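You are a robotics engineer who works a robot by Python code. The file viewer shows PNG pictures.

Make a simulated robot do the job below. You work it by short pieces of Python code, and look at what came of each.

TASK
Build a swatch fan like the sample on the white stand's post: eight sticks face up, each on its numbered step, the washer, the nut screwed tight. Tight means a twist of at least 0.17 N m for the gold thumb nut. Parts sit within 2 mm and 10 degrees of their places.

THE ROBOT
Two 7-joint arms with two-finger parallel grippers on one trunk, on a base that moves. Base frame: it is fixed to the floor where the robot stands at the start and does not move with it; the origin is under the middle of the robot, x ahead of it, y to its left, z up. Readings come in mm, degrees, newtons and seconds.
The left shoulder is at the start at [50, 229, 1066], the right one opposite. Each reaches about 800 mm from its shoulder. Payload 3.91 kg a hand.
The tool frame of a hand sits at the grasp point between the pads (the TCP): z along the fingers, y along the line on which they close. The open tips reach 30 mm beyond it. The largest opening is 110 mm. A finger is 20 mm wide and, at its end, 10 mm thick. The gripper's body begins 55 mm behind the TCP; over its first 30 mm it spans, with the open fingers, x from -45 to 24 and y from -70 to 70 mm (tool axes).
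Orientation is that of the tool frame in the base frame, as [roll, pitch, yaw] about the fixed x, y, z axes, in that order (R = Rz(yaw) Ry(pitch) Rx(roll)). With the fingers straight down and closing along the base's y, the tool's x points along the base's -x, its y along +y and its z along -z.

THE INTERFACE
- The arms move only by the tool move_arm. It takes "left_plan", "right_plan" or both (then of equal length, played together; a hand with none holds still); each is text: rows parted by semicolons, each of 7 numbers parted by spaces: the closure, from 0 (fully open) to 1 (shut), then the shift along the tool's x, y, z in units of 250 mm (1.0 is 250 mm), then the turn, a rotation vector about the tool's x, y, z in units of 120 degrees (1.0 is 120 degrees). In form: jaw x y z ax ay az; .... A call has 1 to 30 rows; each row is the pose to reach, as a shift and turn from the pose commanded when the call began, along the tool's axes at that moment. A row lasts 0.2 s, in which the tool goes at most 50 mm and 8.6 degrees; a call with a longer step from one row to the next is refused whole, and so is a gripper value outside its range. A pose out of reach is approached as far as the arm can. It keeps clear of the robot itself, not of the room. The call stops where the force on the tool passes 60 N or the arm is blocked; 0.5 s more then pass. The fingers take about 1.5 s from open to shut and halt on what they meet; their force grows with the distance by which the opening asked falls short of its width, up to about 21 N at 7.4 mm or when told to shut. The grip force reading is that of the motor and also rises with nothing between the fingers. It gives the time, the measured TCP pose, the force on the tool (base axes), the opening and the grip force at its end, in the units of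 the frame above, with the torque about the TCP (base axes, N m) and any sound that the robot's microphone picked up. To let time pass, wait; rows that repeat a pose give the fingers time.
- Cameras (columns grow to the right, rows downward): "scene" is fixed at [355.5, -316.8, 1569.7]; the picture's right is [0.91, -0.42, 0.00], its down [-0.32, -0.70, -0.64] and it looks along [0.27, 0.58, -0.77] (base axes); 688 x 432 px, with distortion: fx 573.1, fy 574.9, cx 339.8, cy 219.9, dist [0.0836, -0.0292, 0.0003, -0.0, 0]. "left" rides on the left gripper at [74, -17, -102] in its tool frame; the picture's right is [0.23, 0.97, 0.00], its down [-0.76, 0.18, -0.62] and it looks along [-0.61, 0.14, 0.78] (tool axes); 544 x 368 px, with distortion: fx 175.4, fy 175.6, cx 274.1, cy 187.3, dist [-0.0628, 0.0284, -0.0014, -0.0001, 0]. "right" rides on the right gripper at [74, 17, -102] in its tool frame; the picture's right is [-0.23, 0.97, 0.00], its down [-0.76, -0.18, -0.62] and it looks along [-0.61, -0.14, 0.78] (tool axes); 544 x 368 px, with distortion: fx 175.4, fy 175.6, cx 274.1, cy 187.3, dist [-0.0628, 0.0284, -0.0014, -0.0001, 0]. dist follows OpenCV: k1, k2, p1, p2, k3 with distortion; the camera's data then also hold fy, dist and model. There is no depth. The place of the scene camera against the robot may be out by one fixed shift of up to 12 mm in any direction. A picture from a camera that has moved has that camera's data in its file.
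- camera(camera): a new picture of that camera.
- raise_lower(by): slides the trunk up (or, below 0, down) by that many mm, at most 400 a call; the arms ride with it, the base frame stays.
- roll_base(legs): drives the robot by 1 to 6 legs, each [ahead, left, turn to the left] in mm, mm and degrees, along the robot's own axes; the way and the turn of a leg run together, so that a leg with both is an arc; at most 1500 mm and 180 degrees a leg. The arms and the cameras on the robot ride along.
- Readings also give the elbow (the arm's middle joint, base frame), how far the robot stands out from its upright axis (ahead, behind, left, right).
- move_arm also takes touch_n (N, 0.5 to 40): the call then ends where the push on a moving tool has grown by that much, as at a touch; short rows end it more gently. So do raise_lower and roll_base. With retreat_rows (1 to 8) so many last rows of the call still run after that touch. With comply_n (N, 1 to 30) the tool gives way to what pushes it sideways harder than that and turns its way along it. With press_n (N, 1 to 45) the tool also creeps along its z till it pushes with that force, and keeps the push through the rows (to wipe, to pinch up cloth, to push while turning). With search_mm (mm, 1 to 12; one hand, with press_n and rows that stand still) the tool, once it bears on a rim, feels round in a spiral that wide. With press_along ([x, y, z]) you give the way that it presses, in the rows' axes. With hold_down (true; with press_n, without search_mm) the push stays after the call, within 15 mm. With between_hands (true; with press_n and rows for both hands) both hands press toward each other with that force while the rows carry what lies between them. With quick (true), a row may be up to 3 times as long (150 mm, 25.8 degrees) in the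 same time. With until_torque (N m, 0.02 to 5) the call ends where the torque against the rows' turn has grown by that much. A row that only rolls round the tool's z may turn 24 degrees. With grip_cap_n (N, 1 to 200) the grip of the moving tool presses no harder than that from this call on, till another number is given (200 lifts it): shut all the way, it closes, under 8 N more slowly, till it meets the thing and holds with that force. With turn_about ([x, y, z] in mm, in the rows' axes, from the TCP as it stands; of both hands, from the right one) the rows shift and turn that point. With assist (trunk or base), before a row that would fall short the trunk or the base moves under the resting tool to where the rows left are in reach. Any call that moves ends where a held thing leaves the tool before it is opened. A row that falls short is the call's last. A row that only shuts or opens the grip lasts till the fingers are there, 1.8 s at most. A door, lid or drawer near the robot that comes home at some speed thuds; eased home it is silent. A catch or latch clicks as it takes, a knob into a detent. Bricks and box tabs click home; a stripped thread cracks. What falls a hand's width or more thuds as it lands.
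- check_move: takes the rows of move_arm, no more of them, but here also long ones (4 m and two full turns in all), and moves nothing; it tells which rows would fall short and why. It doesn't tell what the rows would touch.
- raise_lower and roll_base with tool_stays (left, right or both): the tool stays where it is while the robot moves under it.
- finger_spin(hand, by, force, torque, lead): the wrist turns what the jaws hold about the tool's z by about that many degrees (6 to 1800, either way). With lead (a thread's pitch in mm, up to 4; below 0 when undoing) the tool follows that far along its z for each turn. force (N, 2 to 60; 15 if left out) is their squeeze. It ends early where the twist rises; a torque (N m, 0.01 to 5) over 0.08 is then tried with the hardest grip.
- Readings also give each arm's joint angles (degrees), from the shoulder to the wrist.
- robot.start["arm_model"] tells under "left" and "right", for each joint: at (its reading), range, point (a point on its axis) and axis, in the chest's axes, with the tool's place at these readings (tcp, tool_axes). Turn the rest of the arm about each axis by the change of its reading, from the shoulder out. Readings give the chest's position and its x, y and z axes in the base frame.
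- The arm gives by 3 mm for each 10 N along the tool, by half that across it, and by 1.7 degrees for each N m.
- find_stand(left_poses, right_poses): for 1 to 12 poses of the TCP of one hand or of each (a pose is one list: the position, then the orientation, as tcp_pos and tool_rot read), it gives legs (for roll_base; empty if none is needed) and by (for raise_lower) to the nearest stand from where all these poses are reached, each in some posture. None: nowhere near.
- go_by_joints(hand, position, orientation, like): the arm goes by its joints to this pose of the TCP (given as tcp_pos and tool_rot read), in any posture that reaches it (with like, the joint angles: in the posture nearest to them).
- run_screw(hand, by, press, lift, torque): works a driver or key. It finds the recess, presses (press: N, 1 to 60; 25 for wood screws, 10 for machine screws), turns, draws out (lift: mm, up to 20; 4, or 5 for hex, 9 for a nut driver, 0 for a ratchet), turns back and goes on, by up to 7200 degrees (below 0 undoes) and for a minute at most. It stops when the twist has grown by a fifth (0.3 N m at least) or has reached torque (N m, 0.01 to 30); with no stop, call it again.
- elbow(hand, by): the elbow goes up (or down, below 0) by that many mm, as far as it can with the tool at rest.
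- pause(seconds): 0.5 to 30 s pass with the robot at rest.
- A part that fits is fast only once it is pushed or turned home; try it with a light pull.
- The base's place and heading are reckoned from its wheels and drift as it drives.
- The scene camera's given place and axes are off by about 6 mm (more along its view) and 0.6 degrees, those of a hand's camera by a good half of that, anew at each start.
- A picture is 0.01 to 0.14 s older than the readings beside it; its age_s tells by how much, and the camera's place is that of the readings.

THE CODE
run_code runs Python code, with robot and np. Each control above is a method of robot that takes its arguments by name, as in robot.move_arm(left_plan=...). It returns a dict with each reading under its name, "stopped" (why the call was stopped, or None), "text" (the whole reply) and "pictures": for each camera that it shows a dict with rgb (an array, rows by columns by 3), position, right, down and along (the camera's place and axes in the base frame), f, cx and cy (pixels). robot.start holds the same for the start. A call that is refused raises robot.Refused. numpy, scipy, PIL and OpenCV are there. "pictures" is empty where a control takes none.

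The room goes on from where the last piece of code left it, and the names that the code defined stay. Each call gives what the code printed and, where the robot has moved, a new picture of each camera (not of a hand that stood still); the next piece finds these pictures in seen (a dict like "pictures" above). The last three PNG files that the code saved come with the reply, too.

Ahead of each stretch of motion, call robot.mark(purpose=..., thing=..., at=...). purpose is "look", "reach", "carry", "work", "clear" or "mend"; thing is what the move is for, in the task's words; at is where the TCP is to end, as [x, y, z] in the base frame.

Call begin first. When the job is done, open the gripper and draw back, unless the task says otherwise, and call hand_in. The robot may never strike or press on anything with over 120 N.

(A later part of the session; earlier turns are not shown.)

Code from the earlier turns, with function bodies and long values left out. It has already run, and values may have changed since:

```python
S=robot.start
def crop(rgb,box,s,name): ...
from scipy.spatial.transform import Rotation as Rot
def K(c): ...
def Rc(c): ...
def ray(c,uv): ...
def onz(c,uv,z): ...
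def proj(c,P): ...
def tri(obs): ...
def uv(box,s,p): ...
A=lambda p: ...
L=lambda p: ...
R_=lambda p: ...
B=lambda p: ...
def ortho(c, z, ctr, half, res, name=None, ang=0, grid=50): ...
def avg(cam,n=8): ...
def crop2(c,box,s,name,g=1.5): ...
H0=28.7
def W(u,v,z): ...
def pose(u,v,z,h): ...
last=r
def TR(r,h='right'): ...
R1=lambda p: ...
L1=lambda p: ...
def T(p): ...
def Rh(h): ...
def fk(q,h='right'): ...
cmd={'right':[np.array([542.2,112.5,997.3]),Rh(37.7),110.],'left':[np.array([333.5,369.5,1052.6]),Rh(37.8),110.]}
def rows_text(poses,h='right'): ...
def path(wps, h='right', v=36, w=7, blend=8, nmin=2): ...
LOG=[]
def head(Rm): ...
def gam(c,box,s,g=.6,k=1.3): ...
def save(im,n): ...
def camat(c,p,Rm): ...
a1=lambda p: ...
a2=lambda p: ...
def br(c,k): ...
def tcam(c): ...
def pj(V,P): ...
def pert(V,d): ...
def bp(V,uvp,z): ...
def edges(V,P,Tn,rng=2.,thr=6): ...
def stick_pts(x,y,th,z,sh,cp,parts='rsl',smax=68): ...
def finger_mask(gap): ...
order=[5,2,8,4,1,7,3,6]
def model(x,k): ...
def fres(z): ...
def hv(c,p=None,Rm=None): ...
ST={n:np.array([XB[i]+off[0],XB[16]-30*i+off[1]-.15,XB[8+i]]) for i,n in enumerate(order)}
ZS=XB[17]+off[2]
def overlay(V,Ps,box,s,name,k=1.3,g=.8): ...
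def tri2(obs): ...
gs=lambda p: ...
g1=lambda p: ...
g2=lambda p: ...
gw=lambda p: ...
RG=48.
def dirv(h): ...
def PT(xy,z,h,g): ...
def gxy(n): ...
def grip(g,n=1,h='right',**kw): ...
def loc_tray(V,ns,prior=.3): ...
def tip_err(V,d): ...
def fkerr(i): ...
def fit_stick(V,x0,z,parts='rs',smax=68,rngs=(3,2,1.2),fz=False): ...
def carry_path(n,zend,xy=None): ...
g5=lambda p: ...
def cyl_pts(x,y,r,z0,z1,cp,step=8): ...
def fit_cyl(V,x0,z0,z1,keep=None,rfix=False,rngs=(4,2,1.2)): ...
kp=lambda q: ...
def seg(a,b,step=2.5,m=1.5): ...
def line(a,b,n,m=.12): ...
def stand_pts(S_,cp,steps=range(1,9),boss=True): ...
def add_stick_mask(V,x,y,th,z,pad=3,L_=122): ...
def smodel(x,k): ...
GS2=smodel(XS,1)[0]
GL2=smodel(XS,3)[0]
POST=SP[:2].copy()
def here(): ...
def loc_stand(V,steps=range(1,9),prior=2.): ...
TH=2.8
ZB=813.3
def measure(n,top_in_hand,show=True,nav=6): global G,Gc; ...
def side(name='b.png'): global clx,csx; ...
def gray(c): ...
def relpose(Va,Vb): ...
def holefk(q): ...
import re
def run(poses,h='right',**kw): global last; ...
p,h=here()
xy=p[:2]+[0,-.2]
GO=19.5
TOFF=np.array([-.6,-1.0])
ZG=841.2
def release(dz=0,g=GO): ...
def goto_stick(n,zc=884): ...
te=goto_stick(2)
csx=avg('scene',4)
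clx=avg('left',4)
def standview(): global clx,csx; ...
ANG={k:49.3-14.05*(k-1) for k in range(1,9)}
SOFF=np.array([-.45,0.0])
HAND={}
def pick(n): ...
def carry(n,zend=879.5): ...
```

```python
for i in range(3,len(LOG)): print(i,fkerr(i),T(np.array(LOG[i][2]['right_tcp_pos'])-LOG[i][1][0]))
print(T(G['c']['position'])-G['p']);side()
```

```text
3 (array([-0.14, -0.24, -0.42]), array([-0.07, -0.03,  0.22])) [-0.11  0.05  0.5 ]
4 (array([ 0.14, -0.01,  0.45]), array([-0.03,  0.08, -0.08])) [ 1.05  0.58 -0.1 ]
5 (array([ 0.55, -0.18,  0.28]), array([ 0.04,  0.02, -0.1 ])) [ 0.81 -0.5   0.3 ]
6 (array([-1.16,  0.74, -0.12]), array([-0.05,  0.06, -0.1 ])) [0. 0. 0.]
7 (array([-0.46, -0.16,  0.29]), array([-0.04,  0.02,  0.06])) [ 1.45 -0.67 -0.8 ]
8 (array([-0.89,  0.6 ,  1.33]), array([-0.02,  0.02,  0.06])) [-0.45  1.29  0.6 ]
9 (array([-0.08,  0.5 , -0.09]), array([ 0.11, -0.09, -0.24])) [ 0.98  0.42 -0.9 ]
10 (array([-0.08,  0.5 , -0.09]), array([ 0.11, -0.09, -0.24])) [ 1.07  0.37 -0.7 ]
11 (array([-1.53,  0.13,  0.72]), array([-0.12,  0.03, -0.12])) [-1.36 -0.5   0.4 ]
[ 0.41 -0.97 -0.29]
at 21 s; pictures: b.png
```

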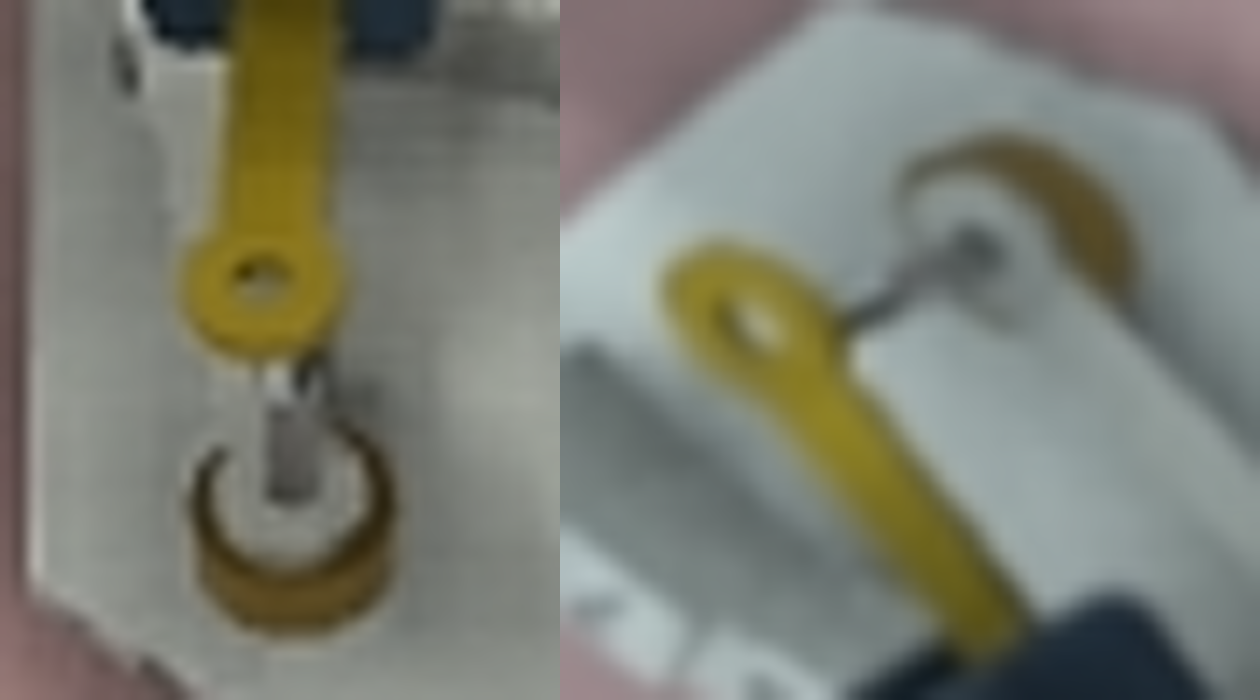

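```python
def nudge(n,dxy,dz):
    p,h=here();xy=p[:2]+dxy
    run([PT(p[:2]*.25+xy*.75,p[2]+dz*.55,h,0),PT(xy,p[2]+dz*.88,h,0),PT(xy,p[2]+dz,h,0)])
    print(fkerr(-1));return measure(n,HAND[n]['top'])
o,zt=nudge(2,[1.7,-.05],-5.2);side()
```

```text
t 22.3 T [625.23 -49.31 873.9 ] err [ 0.28  1.49 -0.4 ] roterr [0.1  0.1  0.15] h 34.7 F [ 0.57 -0.42 -0.2 ] M [ 0.01 -0.   -0.02] gap 11.0 21.1 q [83.4, 20.5, -80.8, 84.6, -96.9, 96.4, -142.4] trunk -286.0
(array([ 0.34, -0.03,  0.66]), array([-0.19, -0.01, -0.24]))
stick in hand [ 0.56 -0.1 ] dth 0.61 holefit-stick [ 0.12 -0.07  3.1 ] free dz 0.1 | cam [-0.53  2.69  0.99 -0.66 -0.09 -0.1 ] 0.104 | hole-post [0.9 1.3] top z 850.6 ang 35.4
at 22 s; pictures: scene, right, a.png, b.png
```

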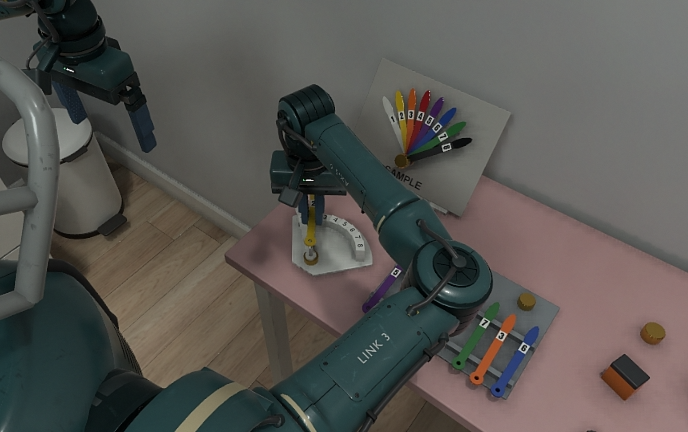

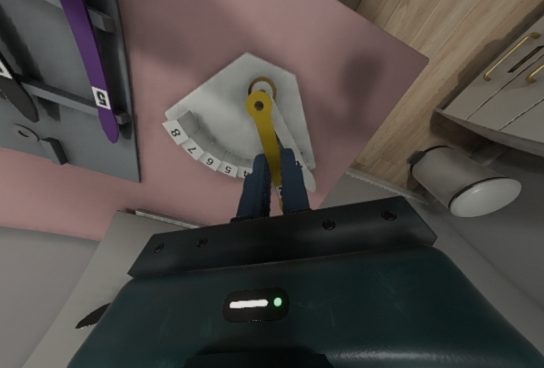

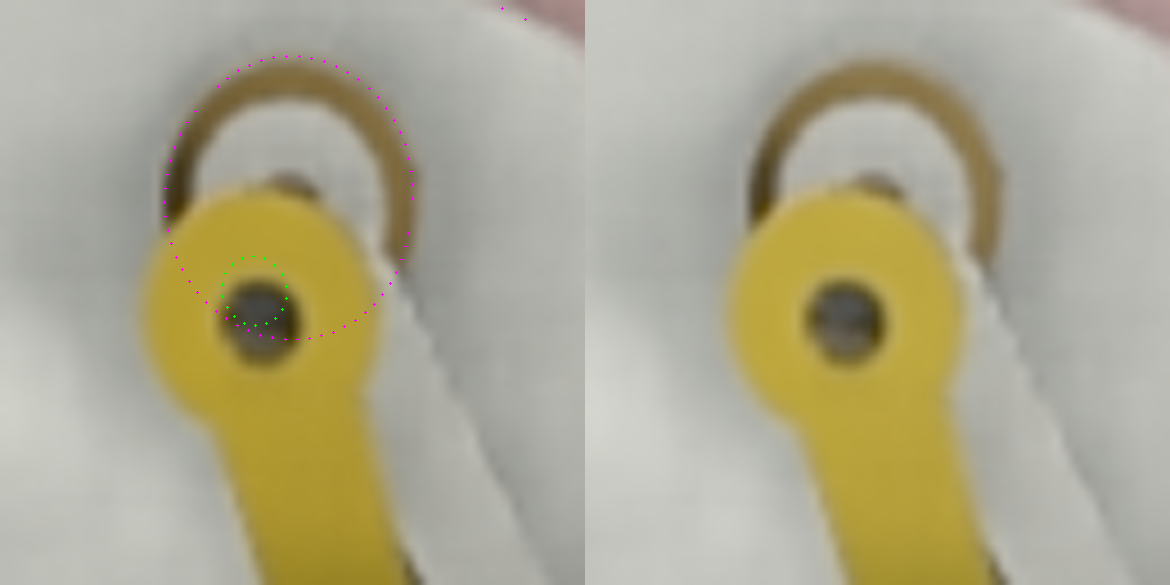

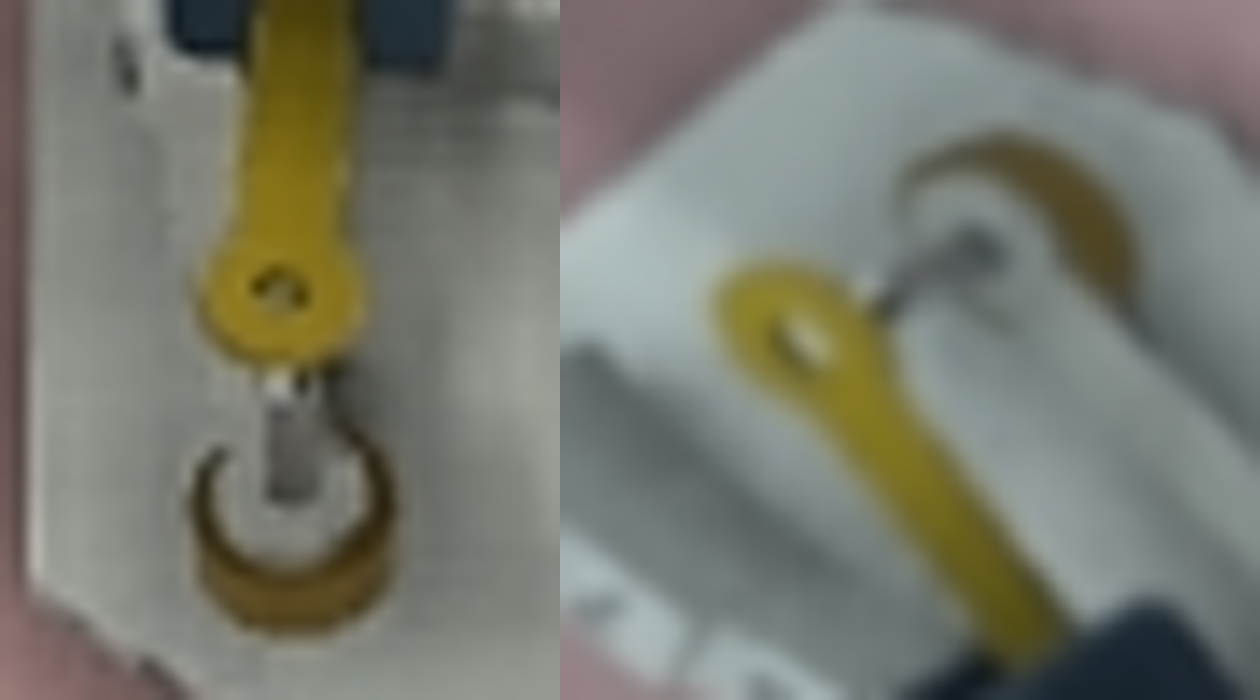

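```python
loc_stand.__defaults__=(range(1,9),8)
def zrel(n): return ZB+TH*(n-1)+30.2
def slide(n,dxy,touch=4):
    p,h=here();xy=p[:2]+dxy;ze=zrel(n);zs=[p[2]-.4,p[2]-1.8,p[2]-3.3,p[2]-5.2,p[2]-8]
    k=int(np.ceil((zs[-1]-ze-1.5)/4.8));zs+=list(np.linspace(zs[-1],ze+1.5,k+1)[1:])+[ze];zs=[z for z in zs[:-1] if z>ze+.5]+[ze]
    r=run([PT(xy,z,h,0) for z in zs],touch_n=touch)
    return measure(n,HAND[n]['top'])
print(measure(2,HAND[2]['top'],show=False))
o,zt=slide(2,[-.85,-.6]);side()
```

```text
stick in hand [ 0.55 -0.1 ] dth 0.64 holefit-stick [ 0.11 -0.07  3.1 ] free dz 0.2 | cam [-0.22  0.78  1.32 -0.01  0.   -0.15] 0.128 | hole-post [1.02 0.78] top z 850.9 ang 35.3
(array([1.02, 0.78]), np.float64(850.8869317264777))
STOPPED stopped in row 7 (right hand): the force on the tool changed by as much as was asked; the commanded pose now lies on the row's line, as far along as the tool got
t 24.2 T [623.54 -51.57 865.3 ] err [-0.57 -0.18  0.  ] roterr [0.1  0.1  0.15] h 34.7 F [0.42 0.57 0.3 ] M [ 0.05 -0.05 -0.01] gap 11.0 21.7 q [82.5, 20.8, -81.4, 85.2, -97.5, 95.4, -142.2] trunk -286.0
stick in hand [ 0.57 -0.12] dth 0.48 holefit-stick [0.53 0.04 3.4 ] free dz -0.1 | cam [-0.84  0.61  0.27 -0.    0.   -0.12] 0.118 | hole-post [-0.43  0.03] top z 840.8 ang 35.2
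at 24 s; pictures: scene, right, a.png, b.png
```

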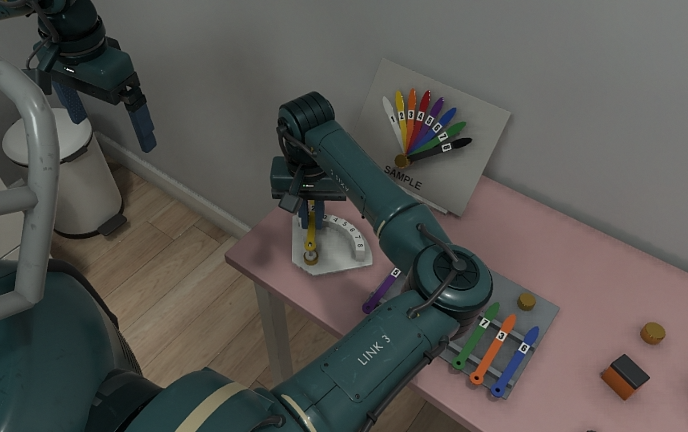

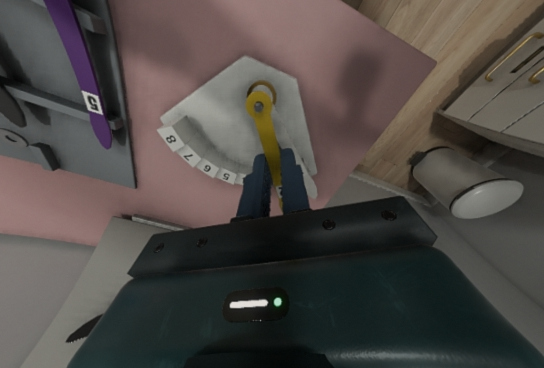

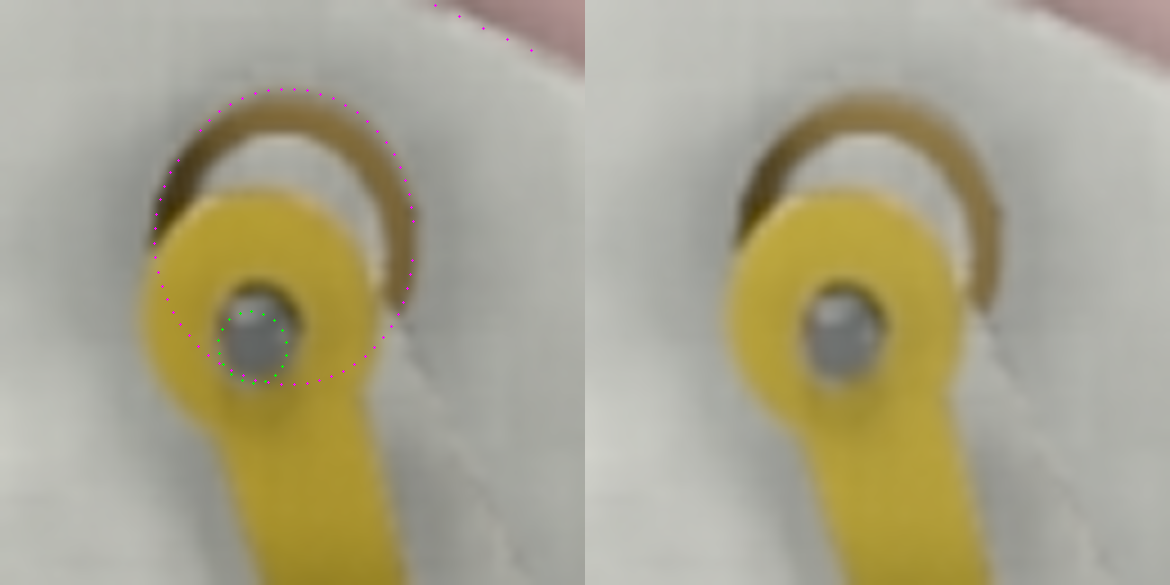

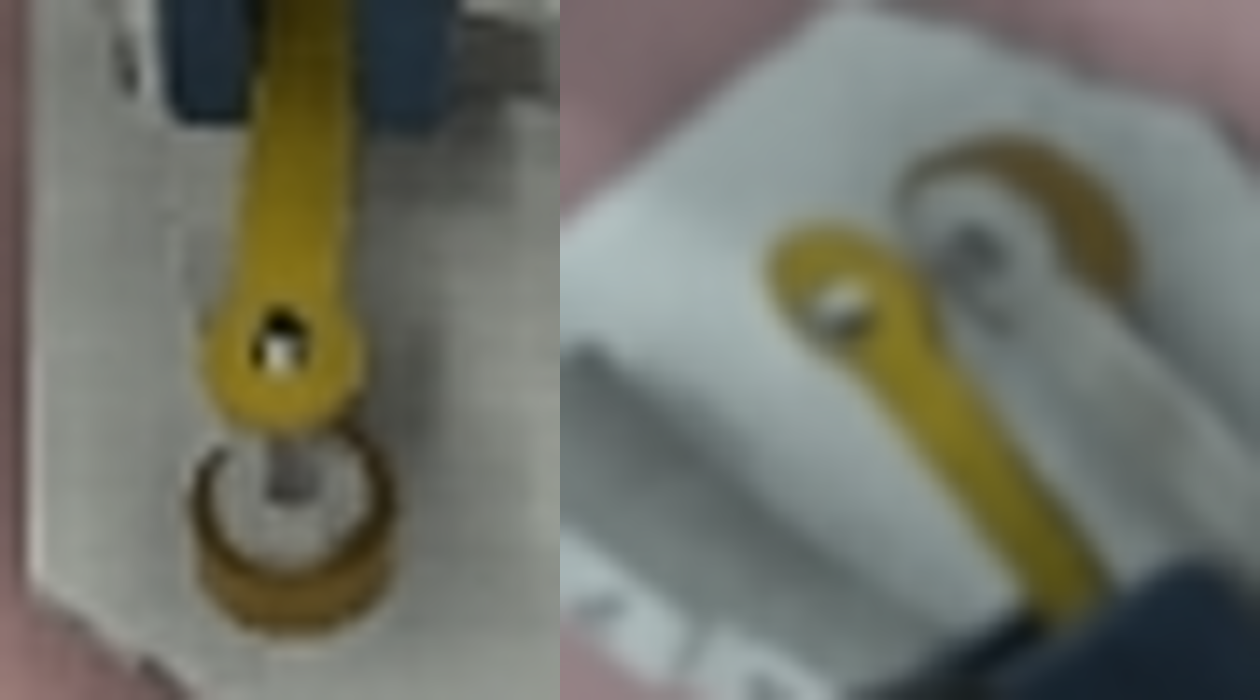

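```python
def finish(n,dxy=(0,0),touch=9):
    p,h=here();xy=p[:2]+dxy;ze=zrel(n);k=max(1,int(np.ceil((p[2]-2.5-ze-1.5)/4.5)))
    zs=[z for z in np.linspace(p[2]-2.5,ze+1.5,k+1) if ze+.5<z<p[2]]+[ze]
    run([PT(xy,z,h,0) for z in zs],touch_n=touch);return measure(n,HAND[n]['top'])
o,zt=finish(2);print('drop',zt-ZB-TH*2)
```

```text
t 25.8 T [624.82 -50.68 849.3 ] err [0.72 0.72 3.  ] roterr [0.1  0.1  0.15] h 34.7 F [-0.89 -1.   -0.4 ] M [-0.02  0.01  0.01] gap 11.0 21.8 q [81.1, 20.6, -82.3, 84.6, -98.7, 93.9, -142.6] trunk -286.0
stick in hand [ 0.64 -0.11] dth 0.35 holefit-stick [0.2  0.08 3.13] free dz 2.0 | cam [-0.12  1.22  3.65 -0.01  0.   -0.18] 0.103 | hole-post [0.35 0.62] top z 825.2 ang 35.0
drop 6.310995867915745
at 26 s; pictures: scene, right, a.png
```

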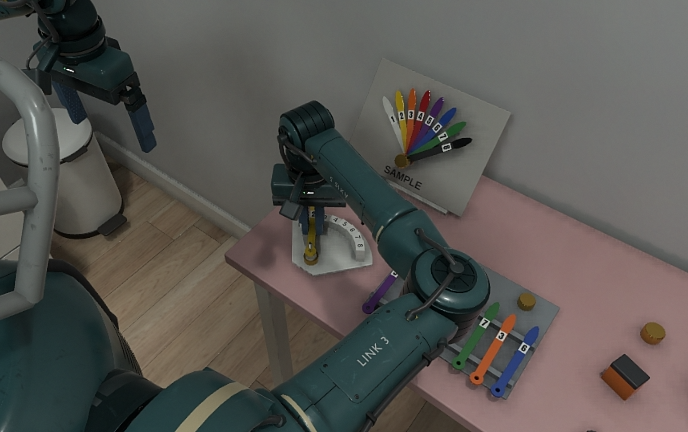

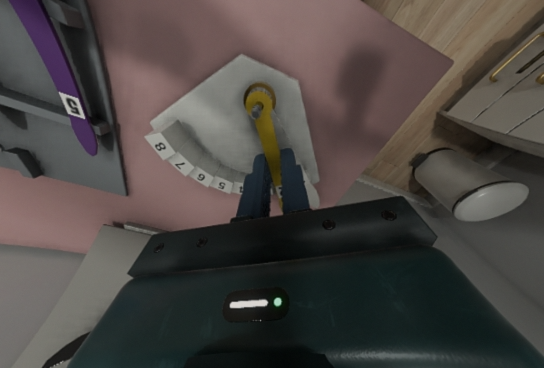

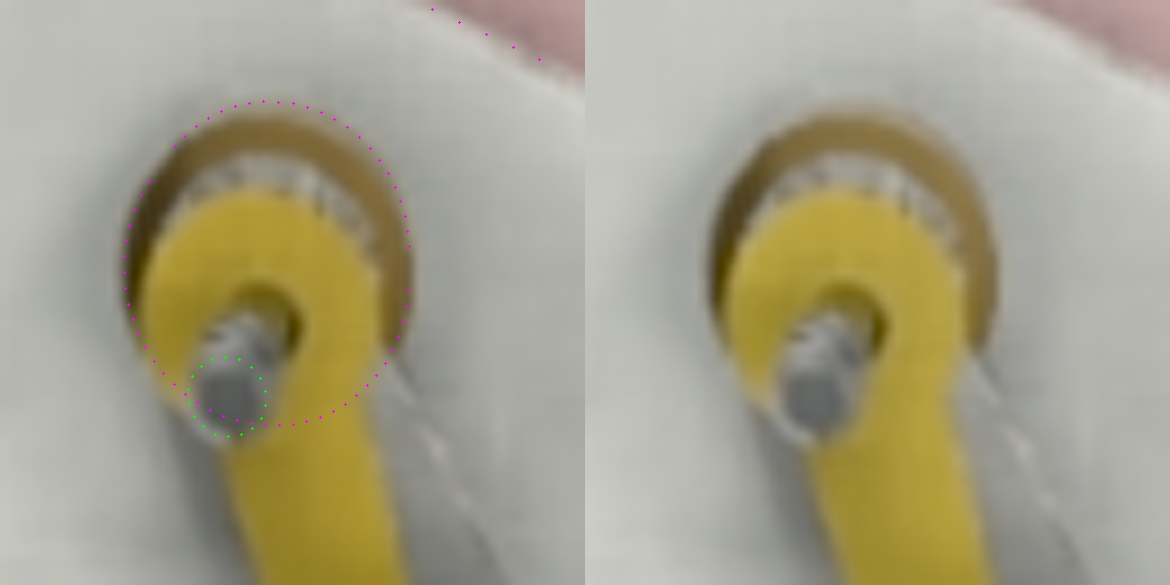

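```python
robot.mark(purpose='clear',thing='stick 2',at=cmd['right'][0].tolist())
p,h=here();run([PT(p[:2],p[2]-1.8,h,0),PT(p[:2],p[2]-1.8,h,GO)])
print(fkerr(-1),fkerr(-2),fkerr(-3))
def after(n):
    global G,Gc
    c=avg('right',4);c['mask']=finger_mask(GO);G=hv(c);m0=c['mask'].copy()
    for k in range(1,n+1): add_stick_mask(G,*POST,ANG[k],ZB+TH*k,pad=5)
    d,e=loc_stand(G);Gc=pert(G,d);c['mask']=m0
    print('cam',d,e,'stick',fit_stick(Gc,[*POST,ANG[n]],ZB+TH*n,'rsl',68,fz=True),'want',POST,ANG[n],ZB+TH*n)
    save(gam(c,(200,70,350,220),6,.9,1.2),'a.png')
after(2);side()
```

```text
t 26.5 T [624.5  -51.07 848.  ] err [0.39 0.33 3.5 ] roterr [ 0.   -0.1   0.15] h 34.7 F [-0.32 -0.17  4.2 ] M [0.04 0.05 0.02] gap 19.0 0.1 q [81.0, 20.9, -82.3, 85.1, -98.8, 93.7, -142.4] trunk -286.0
(array([-0.98,  0.07,  3.76]), array([-0.03, -0.03, -0.11])) (array([-0.13,  0.78,  2.47]), array([-0.19,  0.09, -0.1 ])) (array([-1.06,  0.15, -0.33]), array([-0.13,  0.04, -0.13]))
cam [-1.    1.16  4.6  -0.   -0.   -0.25] 0.109 stick (array([584.59, -78.08,  35.56, 821.96]), np.float64(0.09622215112588461)) want [584.87 -78.45] 35.25 818.9
at 27 s; pictures: scene, right, a.png, b.png
```

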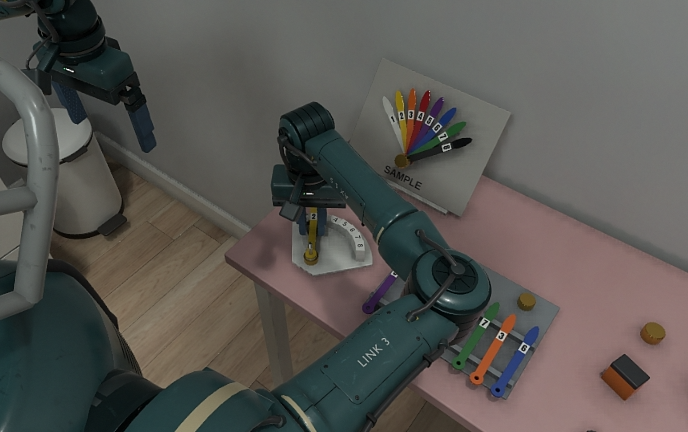

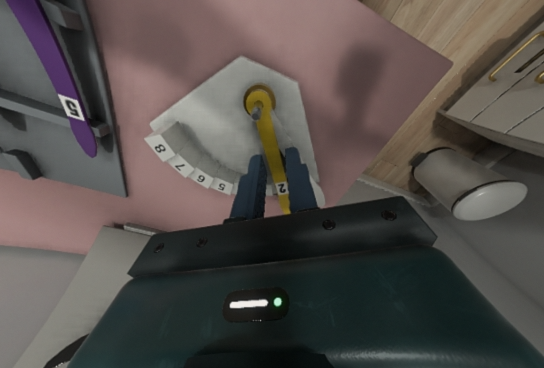

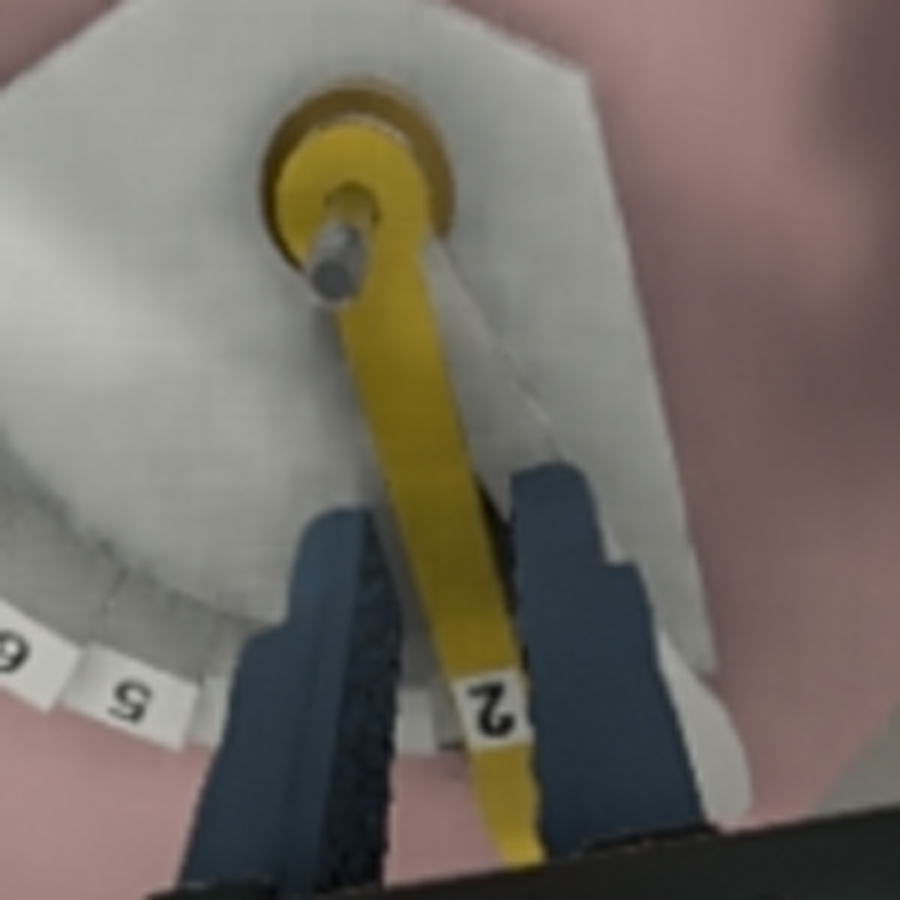

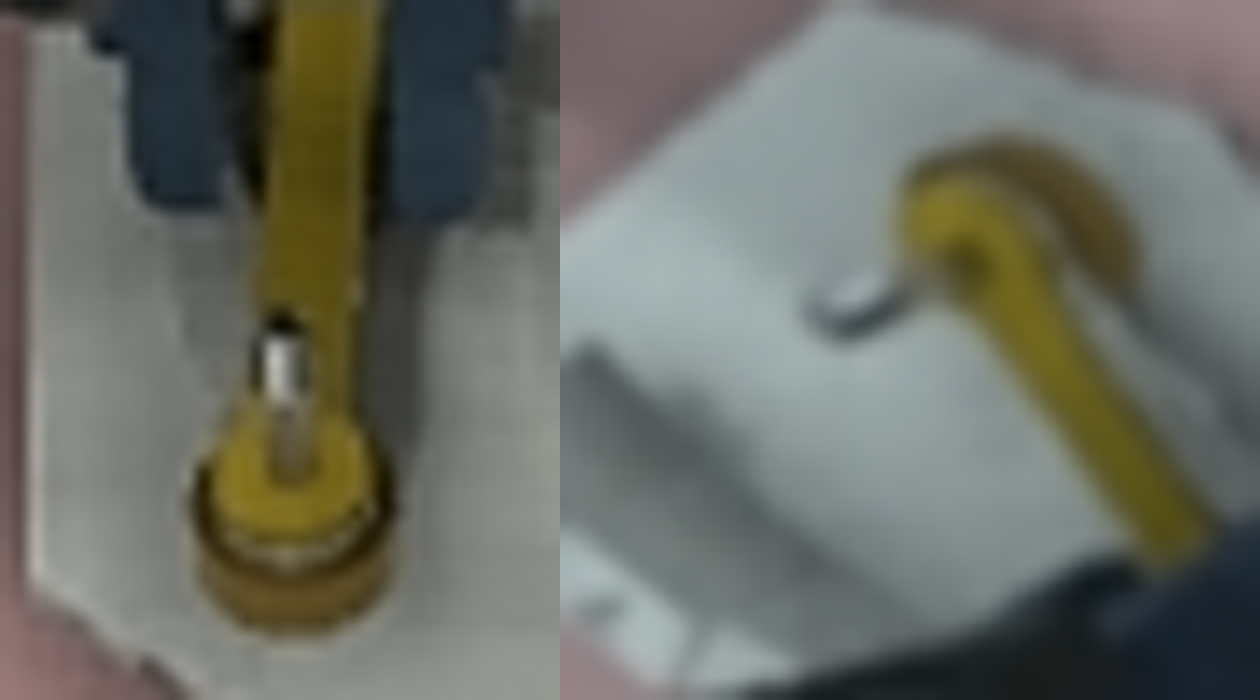

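```python
cmd['right'][0]=cmd['right'][0]+[0,0,2.2]
def outline(x,y,th,z,k=1.):
    a=np.radians(np.arange(45,316,10));l=np.arange(8,88,3.);e=np.radians(np.arange(-120,121,8))
    P=np.vstack([np.c_[9*np.cos(a),9*np.sin(a)],np.c_[l,0*l+6],np.c_[l,0*l-6],np.c_[99+23*np.cos(e),7.4*np.sin(e)]])*k
    d=dirv(th);return np.c_[x+P[:,0]*d[0]-P[:,1]*d[1],y+P[:,0]*d[1]+P[:,1]*d[0],0*P[:,0]+z]
KS=1.02
overlay(Gc,[outline(*POST,ANG[k],ZB+TH*k,KS) for k in(1,2)],(220,80,350,220),7,'a.png',1.2,.9)
def standview(n):
    global csx,clx
    csx=avg('scene',4);clx=avg('left',4);A_=dict(GS2,c=csx);B_=dict(GL2,c=clx);Ps=[outline(*POST,ANG[k],ZB+TH*k,KS)[-31:] for k in range(1,n+1)]
    save(np.hstack([overlay(A_,Ps,(275,175,405,285),6,None,1.25,1),overlay(B_,Ps,(55,80,195,190),6,None,1,1)]),'c.png')
standview(2)
```

```text
at 27 s; pictures: a.png, c.png
```

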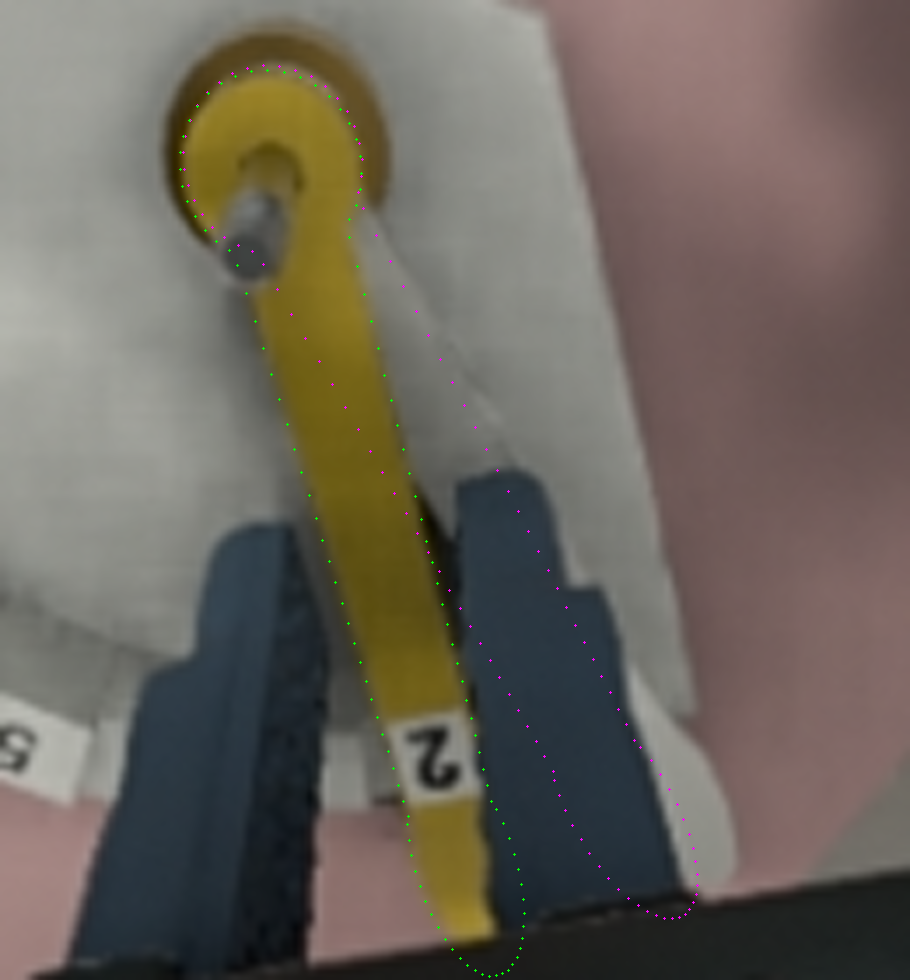

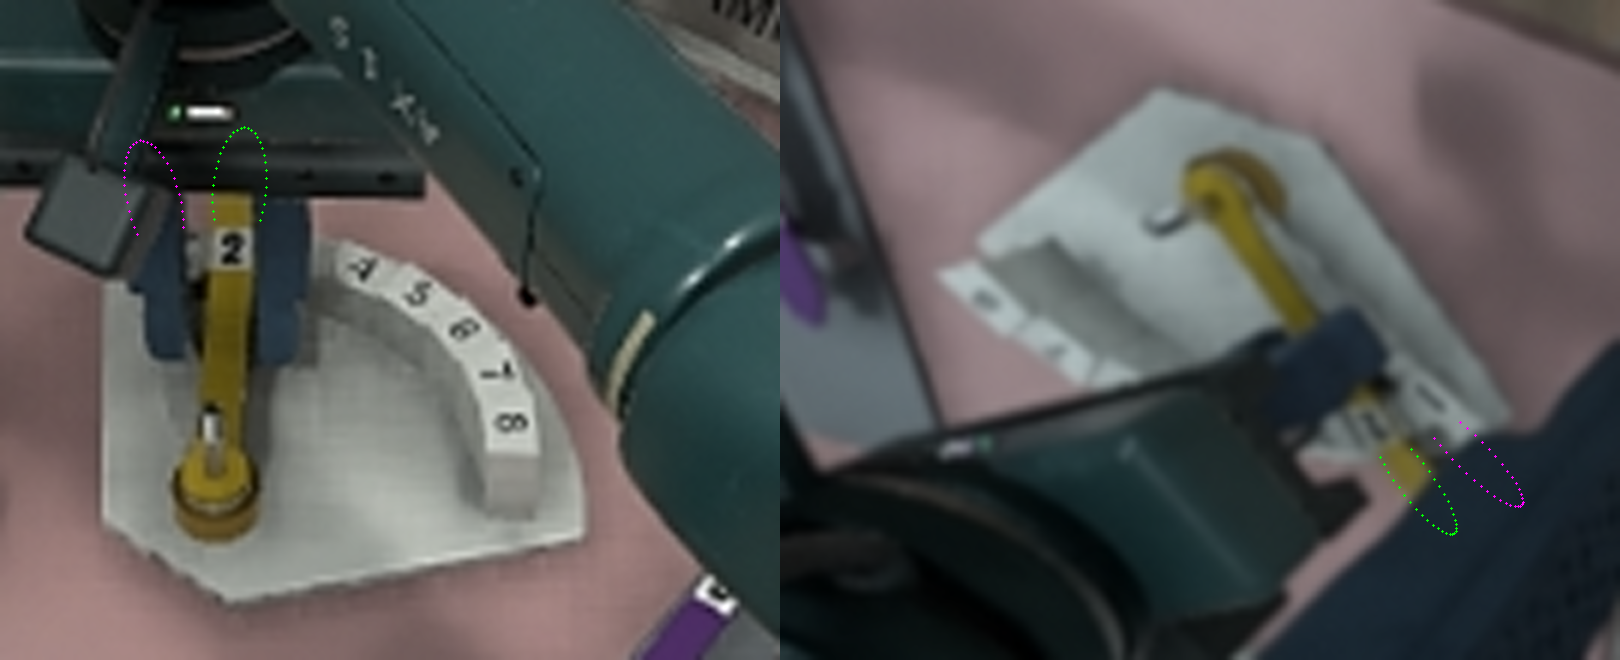

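```python
robot.mark(purpose='mend',thing='stick 1',at=cmd['right'][0].tolist())
grip(14.5);after(2)
overlay(Gc,[outline(*POST,ANG[k],ZB+TH*k,KS) for k in(1,2)],(220,80,350,220),7,'a.png',1.2,.9);
```

```text
t 27.1 T [624.15 -50.66 848.  ] err [0.05 0.74 1.3 ] roterr [-0.1  -0.1   0.15] h 34.7 F [-0.02 -0.45  4.3 ] M [0.04 0.03 0.02] gap 15.1 0.4 q [80.9, 21.0, -82.2, 85.2, -98.7, 93.5, -142.4] trunk -286.0
{'left_mean force': [0.14, -0.16, -0.31], 'right_mean force': [-0.33, -0.04, 4.05]}
cam [-1.37  1.55  2.06  0.   -0.01 -0.2 ] 0.124 stick (array([584.61, -78.68,  35.28, 819.12]), np.float64(0.16670319530890282)) want [584.87 -78.45] 35.25 818.9
at 27 s; pictures: scene, right, a.png
```

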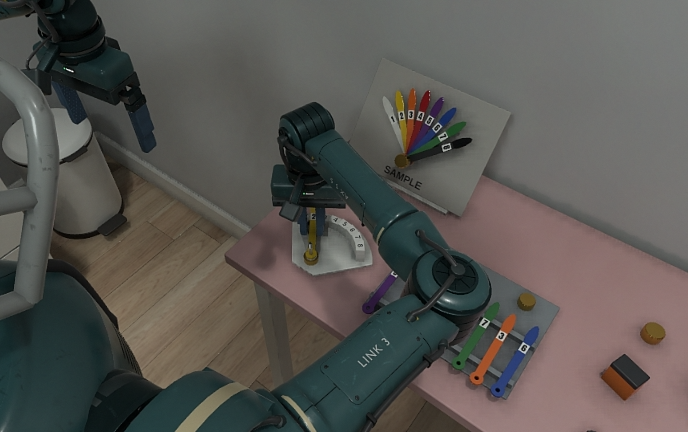

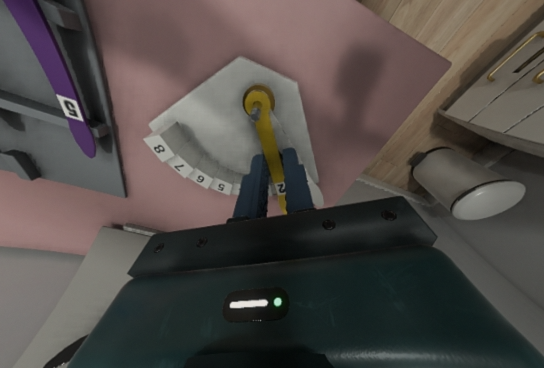

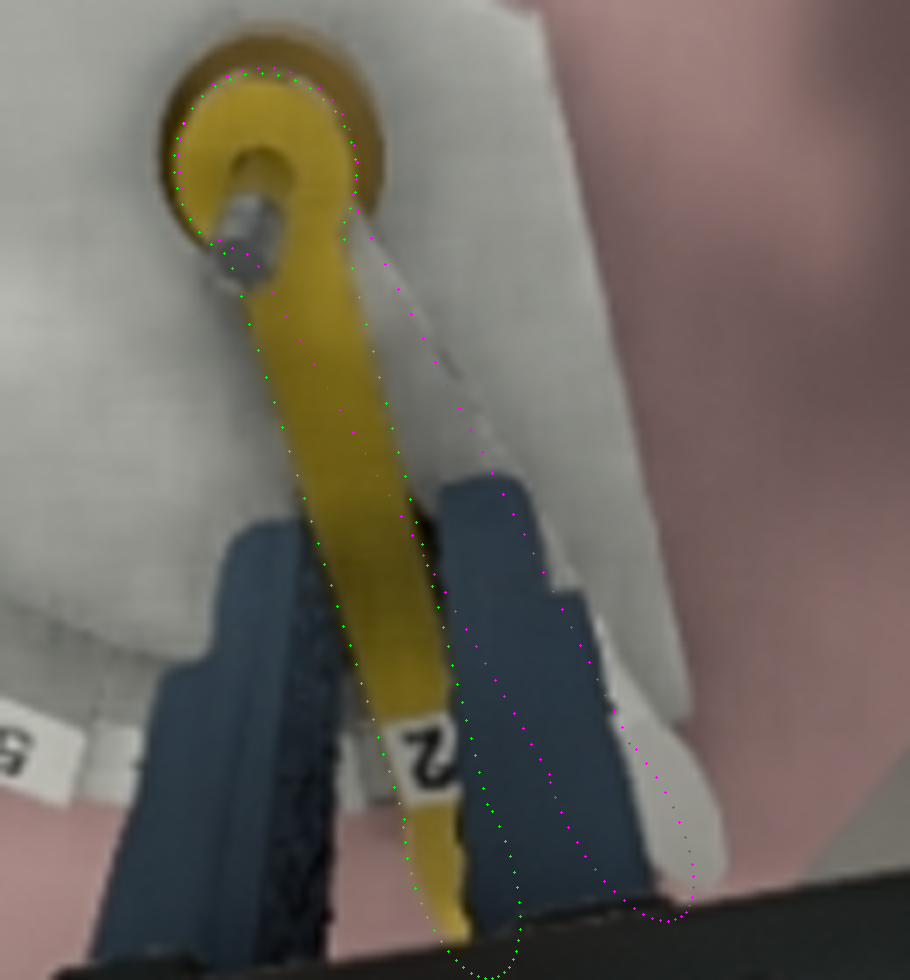

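```python
d=bp(Gc,uv((220,80),7,(708,890)),ZB+TH)[:2]-POST;print(np.hypot(*d),np.degrees(np.arctan2(d[1],d[0])))
p,h=here();run([PT(p[:2]+1.0*dirv(h-90),p[2]-.2,h,14.5),PT(p[:2]+2.0*dirv(h-90),p[2]-.2,h,14.5)]);after(2)
overlay(Gc,[outline(*POST,ANG[k],ZB+TH*k,KS) for k in(1,2)],(220,80,350,220),7,'a.png',1.2,.9);
```

```text
120.78254257523022 52.49078395424786
t 27.8 T [624.76 -52.47 849.2 ] err [-0.49  0.57  2.7 ] roterr [-0.2  -0.1   0.15] h 34.7 F [-1.02  1.47  4.4 ] M [ 0.1   0.12 -0.04] gap 15.4 1.1 q [80.9, 21.2, -82.1, 85.1, -98.7, 93.5, -142.7] trunk -286.0
cam [-2.02  2.63  2.29 -0.   -0.01 -0.13] 0.128 stick (array([583.9 , -78.92,  36.14, 823.19]), np.float64(0.14738341155282975)) want [584.87 -78.45] 35.25 818.9
at 28 s; pictures: scene, a.png
```

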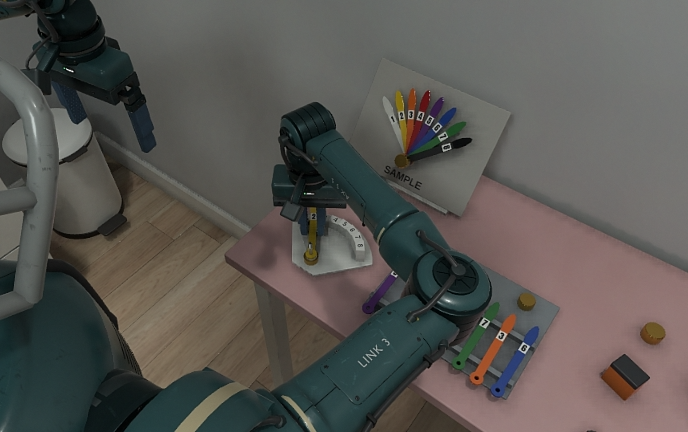

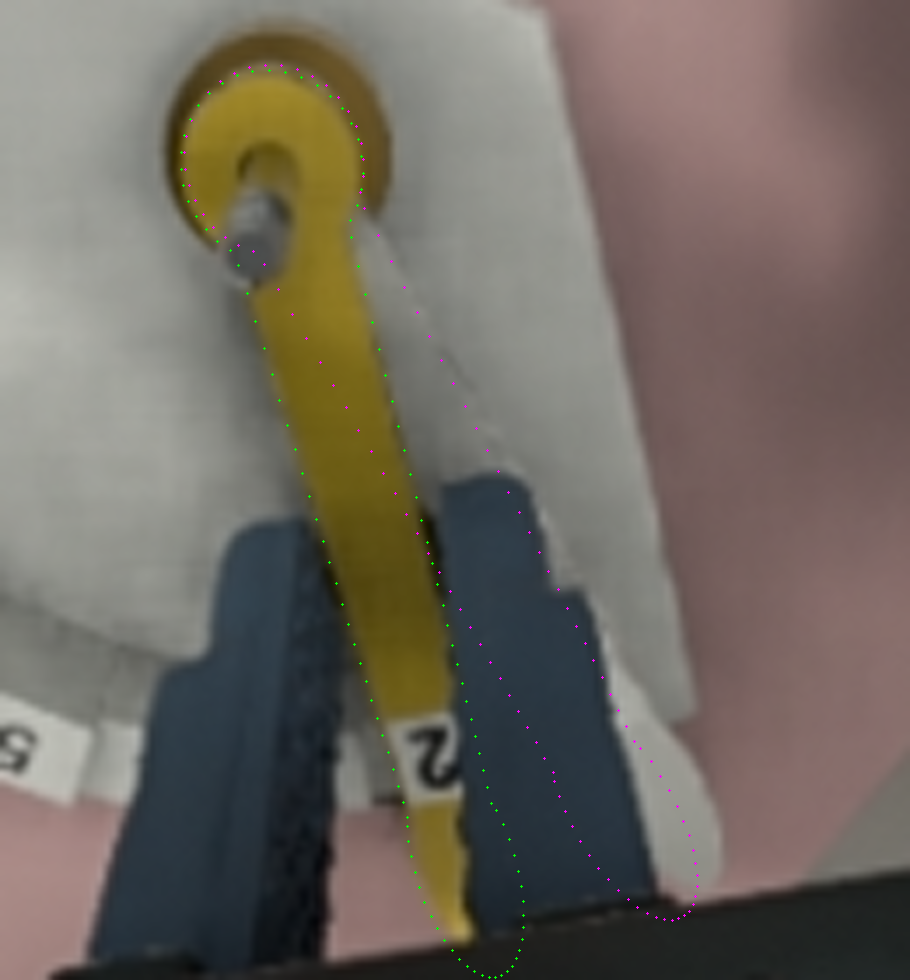

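```python
def goto_stick(n,zc=884):
    global GT
    p,h=here();g0=cmd['right'][2];xy=gxy(n)+TOFF;th=ST[n][2]-.4;dd=xy-p[:2];Ld=np.linalg.norm(dd)
    robot.mark(purpose='reach',thing='stick %d'%n,at=W(*xy,ZG).tolist())
    zc=max(zc,p[2]+26)
    run(path([PT(p[:2],p[2]+20,h,g0),PT(p[:2]+dd*20/Ld,zc,h+(th-h)*.1,GO),PT(xy-dd*25/Ld,zc-4,th+(h-th)*.05,GO),PT(xy,ZG+22,th,GO),PT(xy,ZG,th,GO)],v=32,blend=6))
    return look_stick(n)
def look_stick(n):
    global GT
    c=avg('right',4);c['mask']=finger_mask(last['right_finger_gap']);GT=V=hv(c);p,h=here()
    d,e=loc_tray(V,[k for k in order if k>=n],prior=3);te=tip_err(V,d)
    s,e2=fit_stick(V,[*(ST[n][:2]-te[:2]),ST[n][2]],ZS-te[2],'rsl',68,fz=True);o=p[:2]-s[:2]
    HAND[n]=dict(top=p[2]-s[3],r=o@dirv(s[2]),l=o@dirv(s[2]+90),dth=s[2]-h)
    print('tray cam',d,round(e,3),'tip err',te,'top by tray %.2f'%(p[2]+te[2]-ZS),{k:round(v,2) for k,v in HAND[n].items()});return te
ZG=841.4
te=goto_stick(3);print(fkerr(-1));standview(2)
```

```text
t 31.2 T [ 607.11 -388.93  840.5 ] err [ 0.33 -0.66 -0.9 ] roterr [-0.    0.2   0.02] h 1.1 F [0.14 0.04 0.  ] M [-0.01  0.02 -0.04] gap 19.1 0.2 q [73.1, 73.3, -76.2, 102.5, -95.2, 88.7, -143.3] trunk -286.0
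tray cam [ 0.61  0.17 -1.09  0.08 -0.06 -0.07] 0.17 tip err [ 0.74  0.26 -1.03] top by tray 24.49 {'top': np.float64(24.3), 'r': np.float64(48.18), 'l': np.float64(-0.66), 'dth': np.float64(0.42)}
(array([ 0.5 , -1.36, -1.09]), array([-0.01,  0.02, -0.15]))
at 31 s; pictures: scene, right, c.png
```

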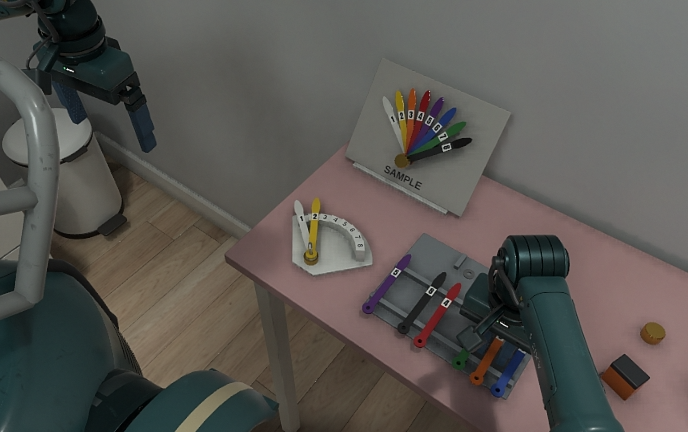

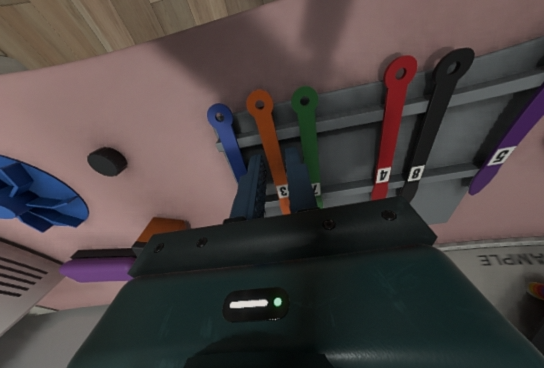

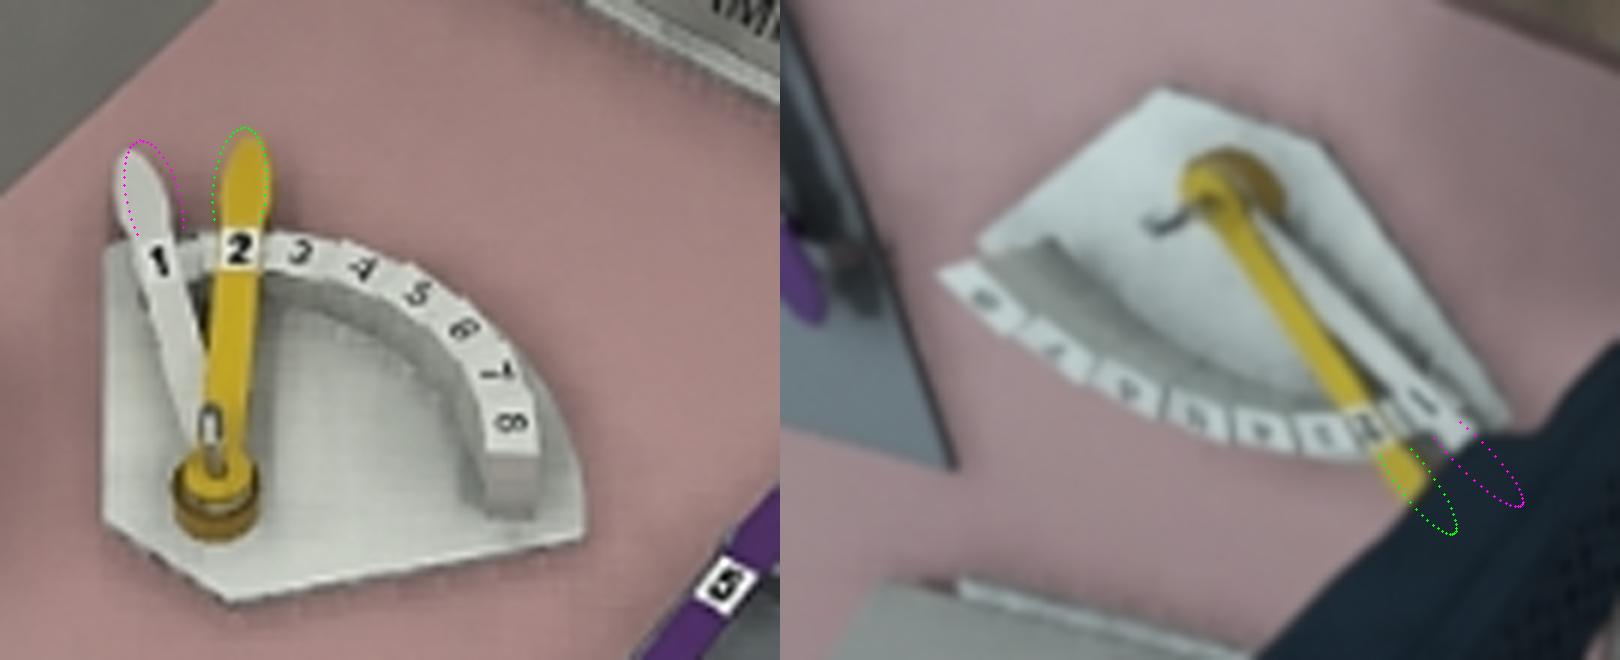

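```python
def pick(n):
    H=HAND[n];p,h=here();dz=25.7-H['top']
    if abs(dz)>1.0:
        q=PT(p[:2],p[2]+dz*.85,h,16);run([q,(q[0],q[1],0)])
    else: grip(0,1);dz=0
    c=avg('right',4);c['mask']=finger_mask(11);V=hv(c);p,h=here();top=H['top']
    if dz:
        oth=[k for k in order if k>n]
        if len(oth)>=2: top+=dz*.85+tip_err(V,loc_tray(V,oth,prior=3)[0])[2]-tip_err(GT,loc_tray(GT,oth,prior=3)[0])[2]
        else: top+=dz*.85
    s,e=fit_stick(V,[*(p[:2]-RG*dirv(h)),h],p[2]-top,'rsh',36)
    o=p[:2]-s[:2];HAND[n]=dict(top=top,r=o@dirv(h),l=o@dirv(h+90),dth=s[2]-h);print({k:round(float(v),2) for k,v in HAND[n].items()},e)
    assert 9<last['right_finger_gap']<12.5 and last['right_grip_force']>15 and 23<top<27.3
SOFF=np.array([.35,-.45])
def carry(n):
    H=HAND[n];zend=853.6-1+H['top'];a=ANG[n]-.3;xy=POST+SOFF+H['r']*dirv(a)+H['l']*dirv(a+90);p,h0=here();dd=xy-p[:2];Ld=np.linalg.norm(dd);f=min(.35,45/Ld);f2=1-14/Ld
    robot.mark(purpose='carry',thing='stick %d'%n,at=W(*xy,zrel(n)).tolist())
    ps=path([PT(p[:2],p[2]+22,h0,0),PT(p[:2]+dd*f,zend+14,h0+(a-h0)*f,0),PT(p[:2]+dd*f2,zend+17,h0+(a-h0)*f2,0),PT(xy,zend+10,a,0),PT(xy,zend+2,a,0)],v=30,blend=6)
    run(ps+[PT(xy,zend,a,0)]);print(fkerr(-1))
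    return measure(n,H['top'])
def zrel(n): return 815.4+2.85*(n-1)+30+1.8
pick(3);o,zt=carry(3);side()
```

```text
t 32.1 T [ 607.23 -389.34  842.1 ] err [ 0.45 -1.07 -0.49] roterr [-0.    0.1   0.02] h 1.1 F [ 0.76 -0.07  1.1 ] M [-0.04  0.01  0.03] gap 11.1 21.0 q [73.3, 73.3, -76.1, 102.6, -95.0, 89.0, -143.3] trunk -286.0
{'top': 25.85, 'r': 48.31, 'l': 0.5, 'dth': 0.52} 0.08651992420130832
t 35.7 T [629.42 -60.61 878.6 ] err [-0.76  0.59  0.15] roterr [-0.   0.1  0.3] h 20.6 F [-0.42 -0.57 -0.3 ] M [-0.02  0.03  0.05] gap 11.1 21.1 q [82.9, 21.9, -79.4, 85.0, -97.2, 97.4, -129.6] trunk -286.0
(array([-1.09,  0.17,  0.02]), array([-0.09,  0.14, -0.27]))
stick in hand [-0.18 -0.5 ] dth 0.68 holefit-stick [ 0.08 -0.18  3.02] free dz -0.2 | cam [-1.32  1.78  1.05 -0.01  0.   -0.16] 0.125 | hole-post [-1.06  1.29] top z 853.7 ang 21.4
at 36 s; pictures: scene, right, a.png, b.png
```

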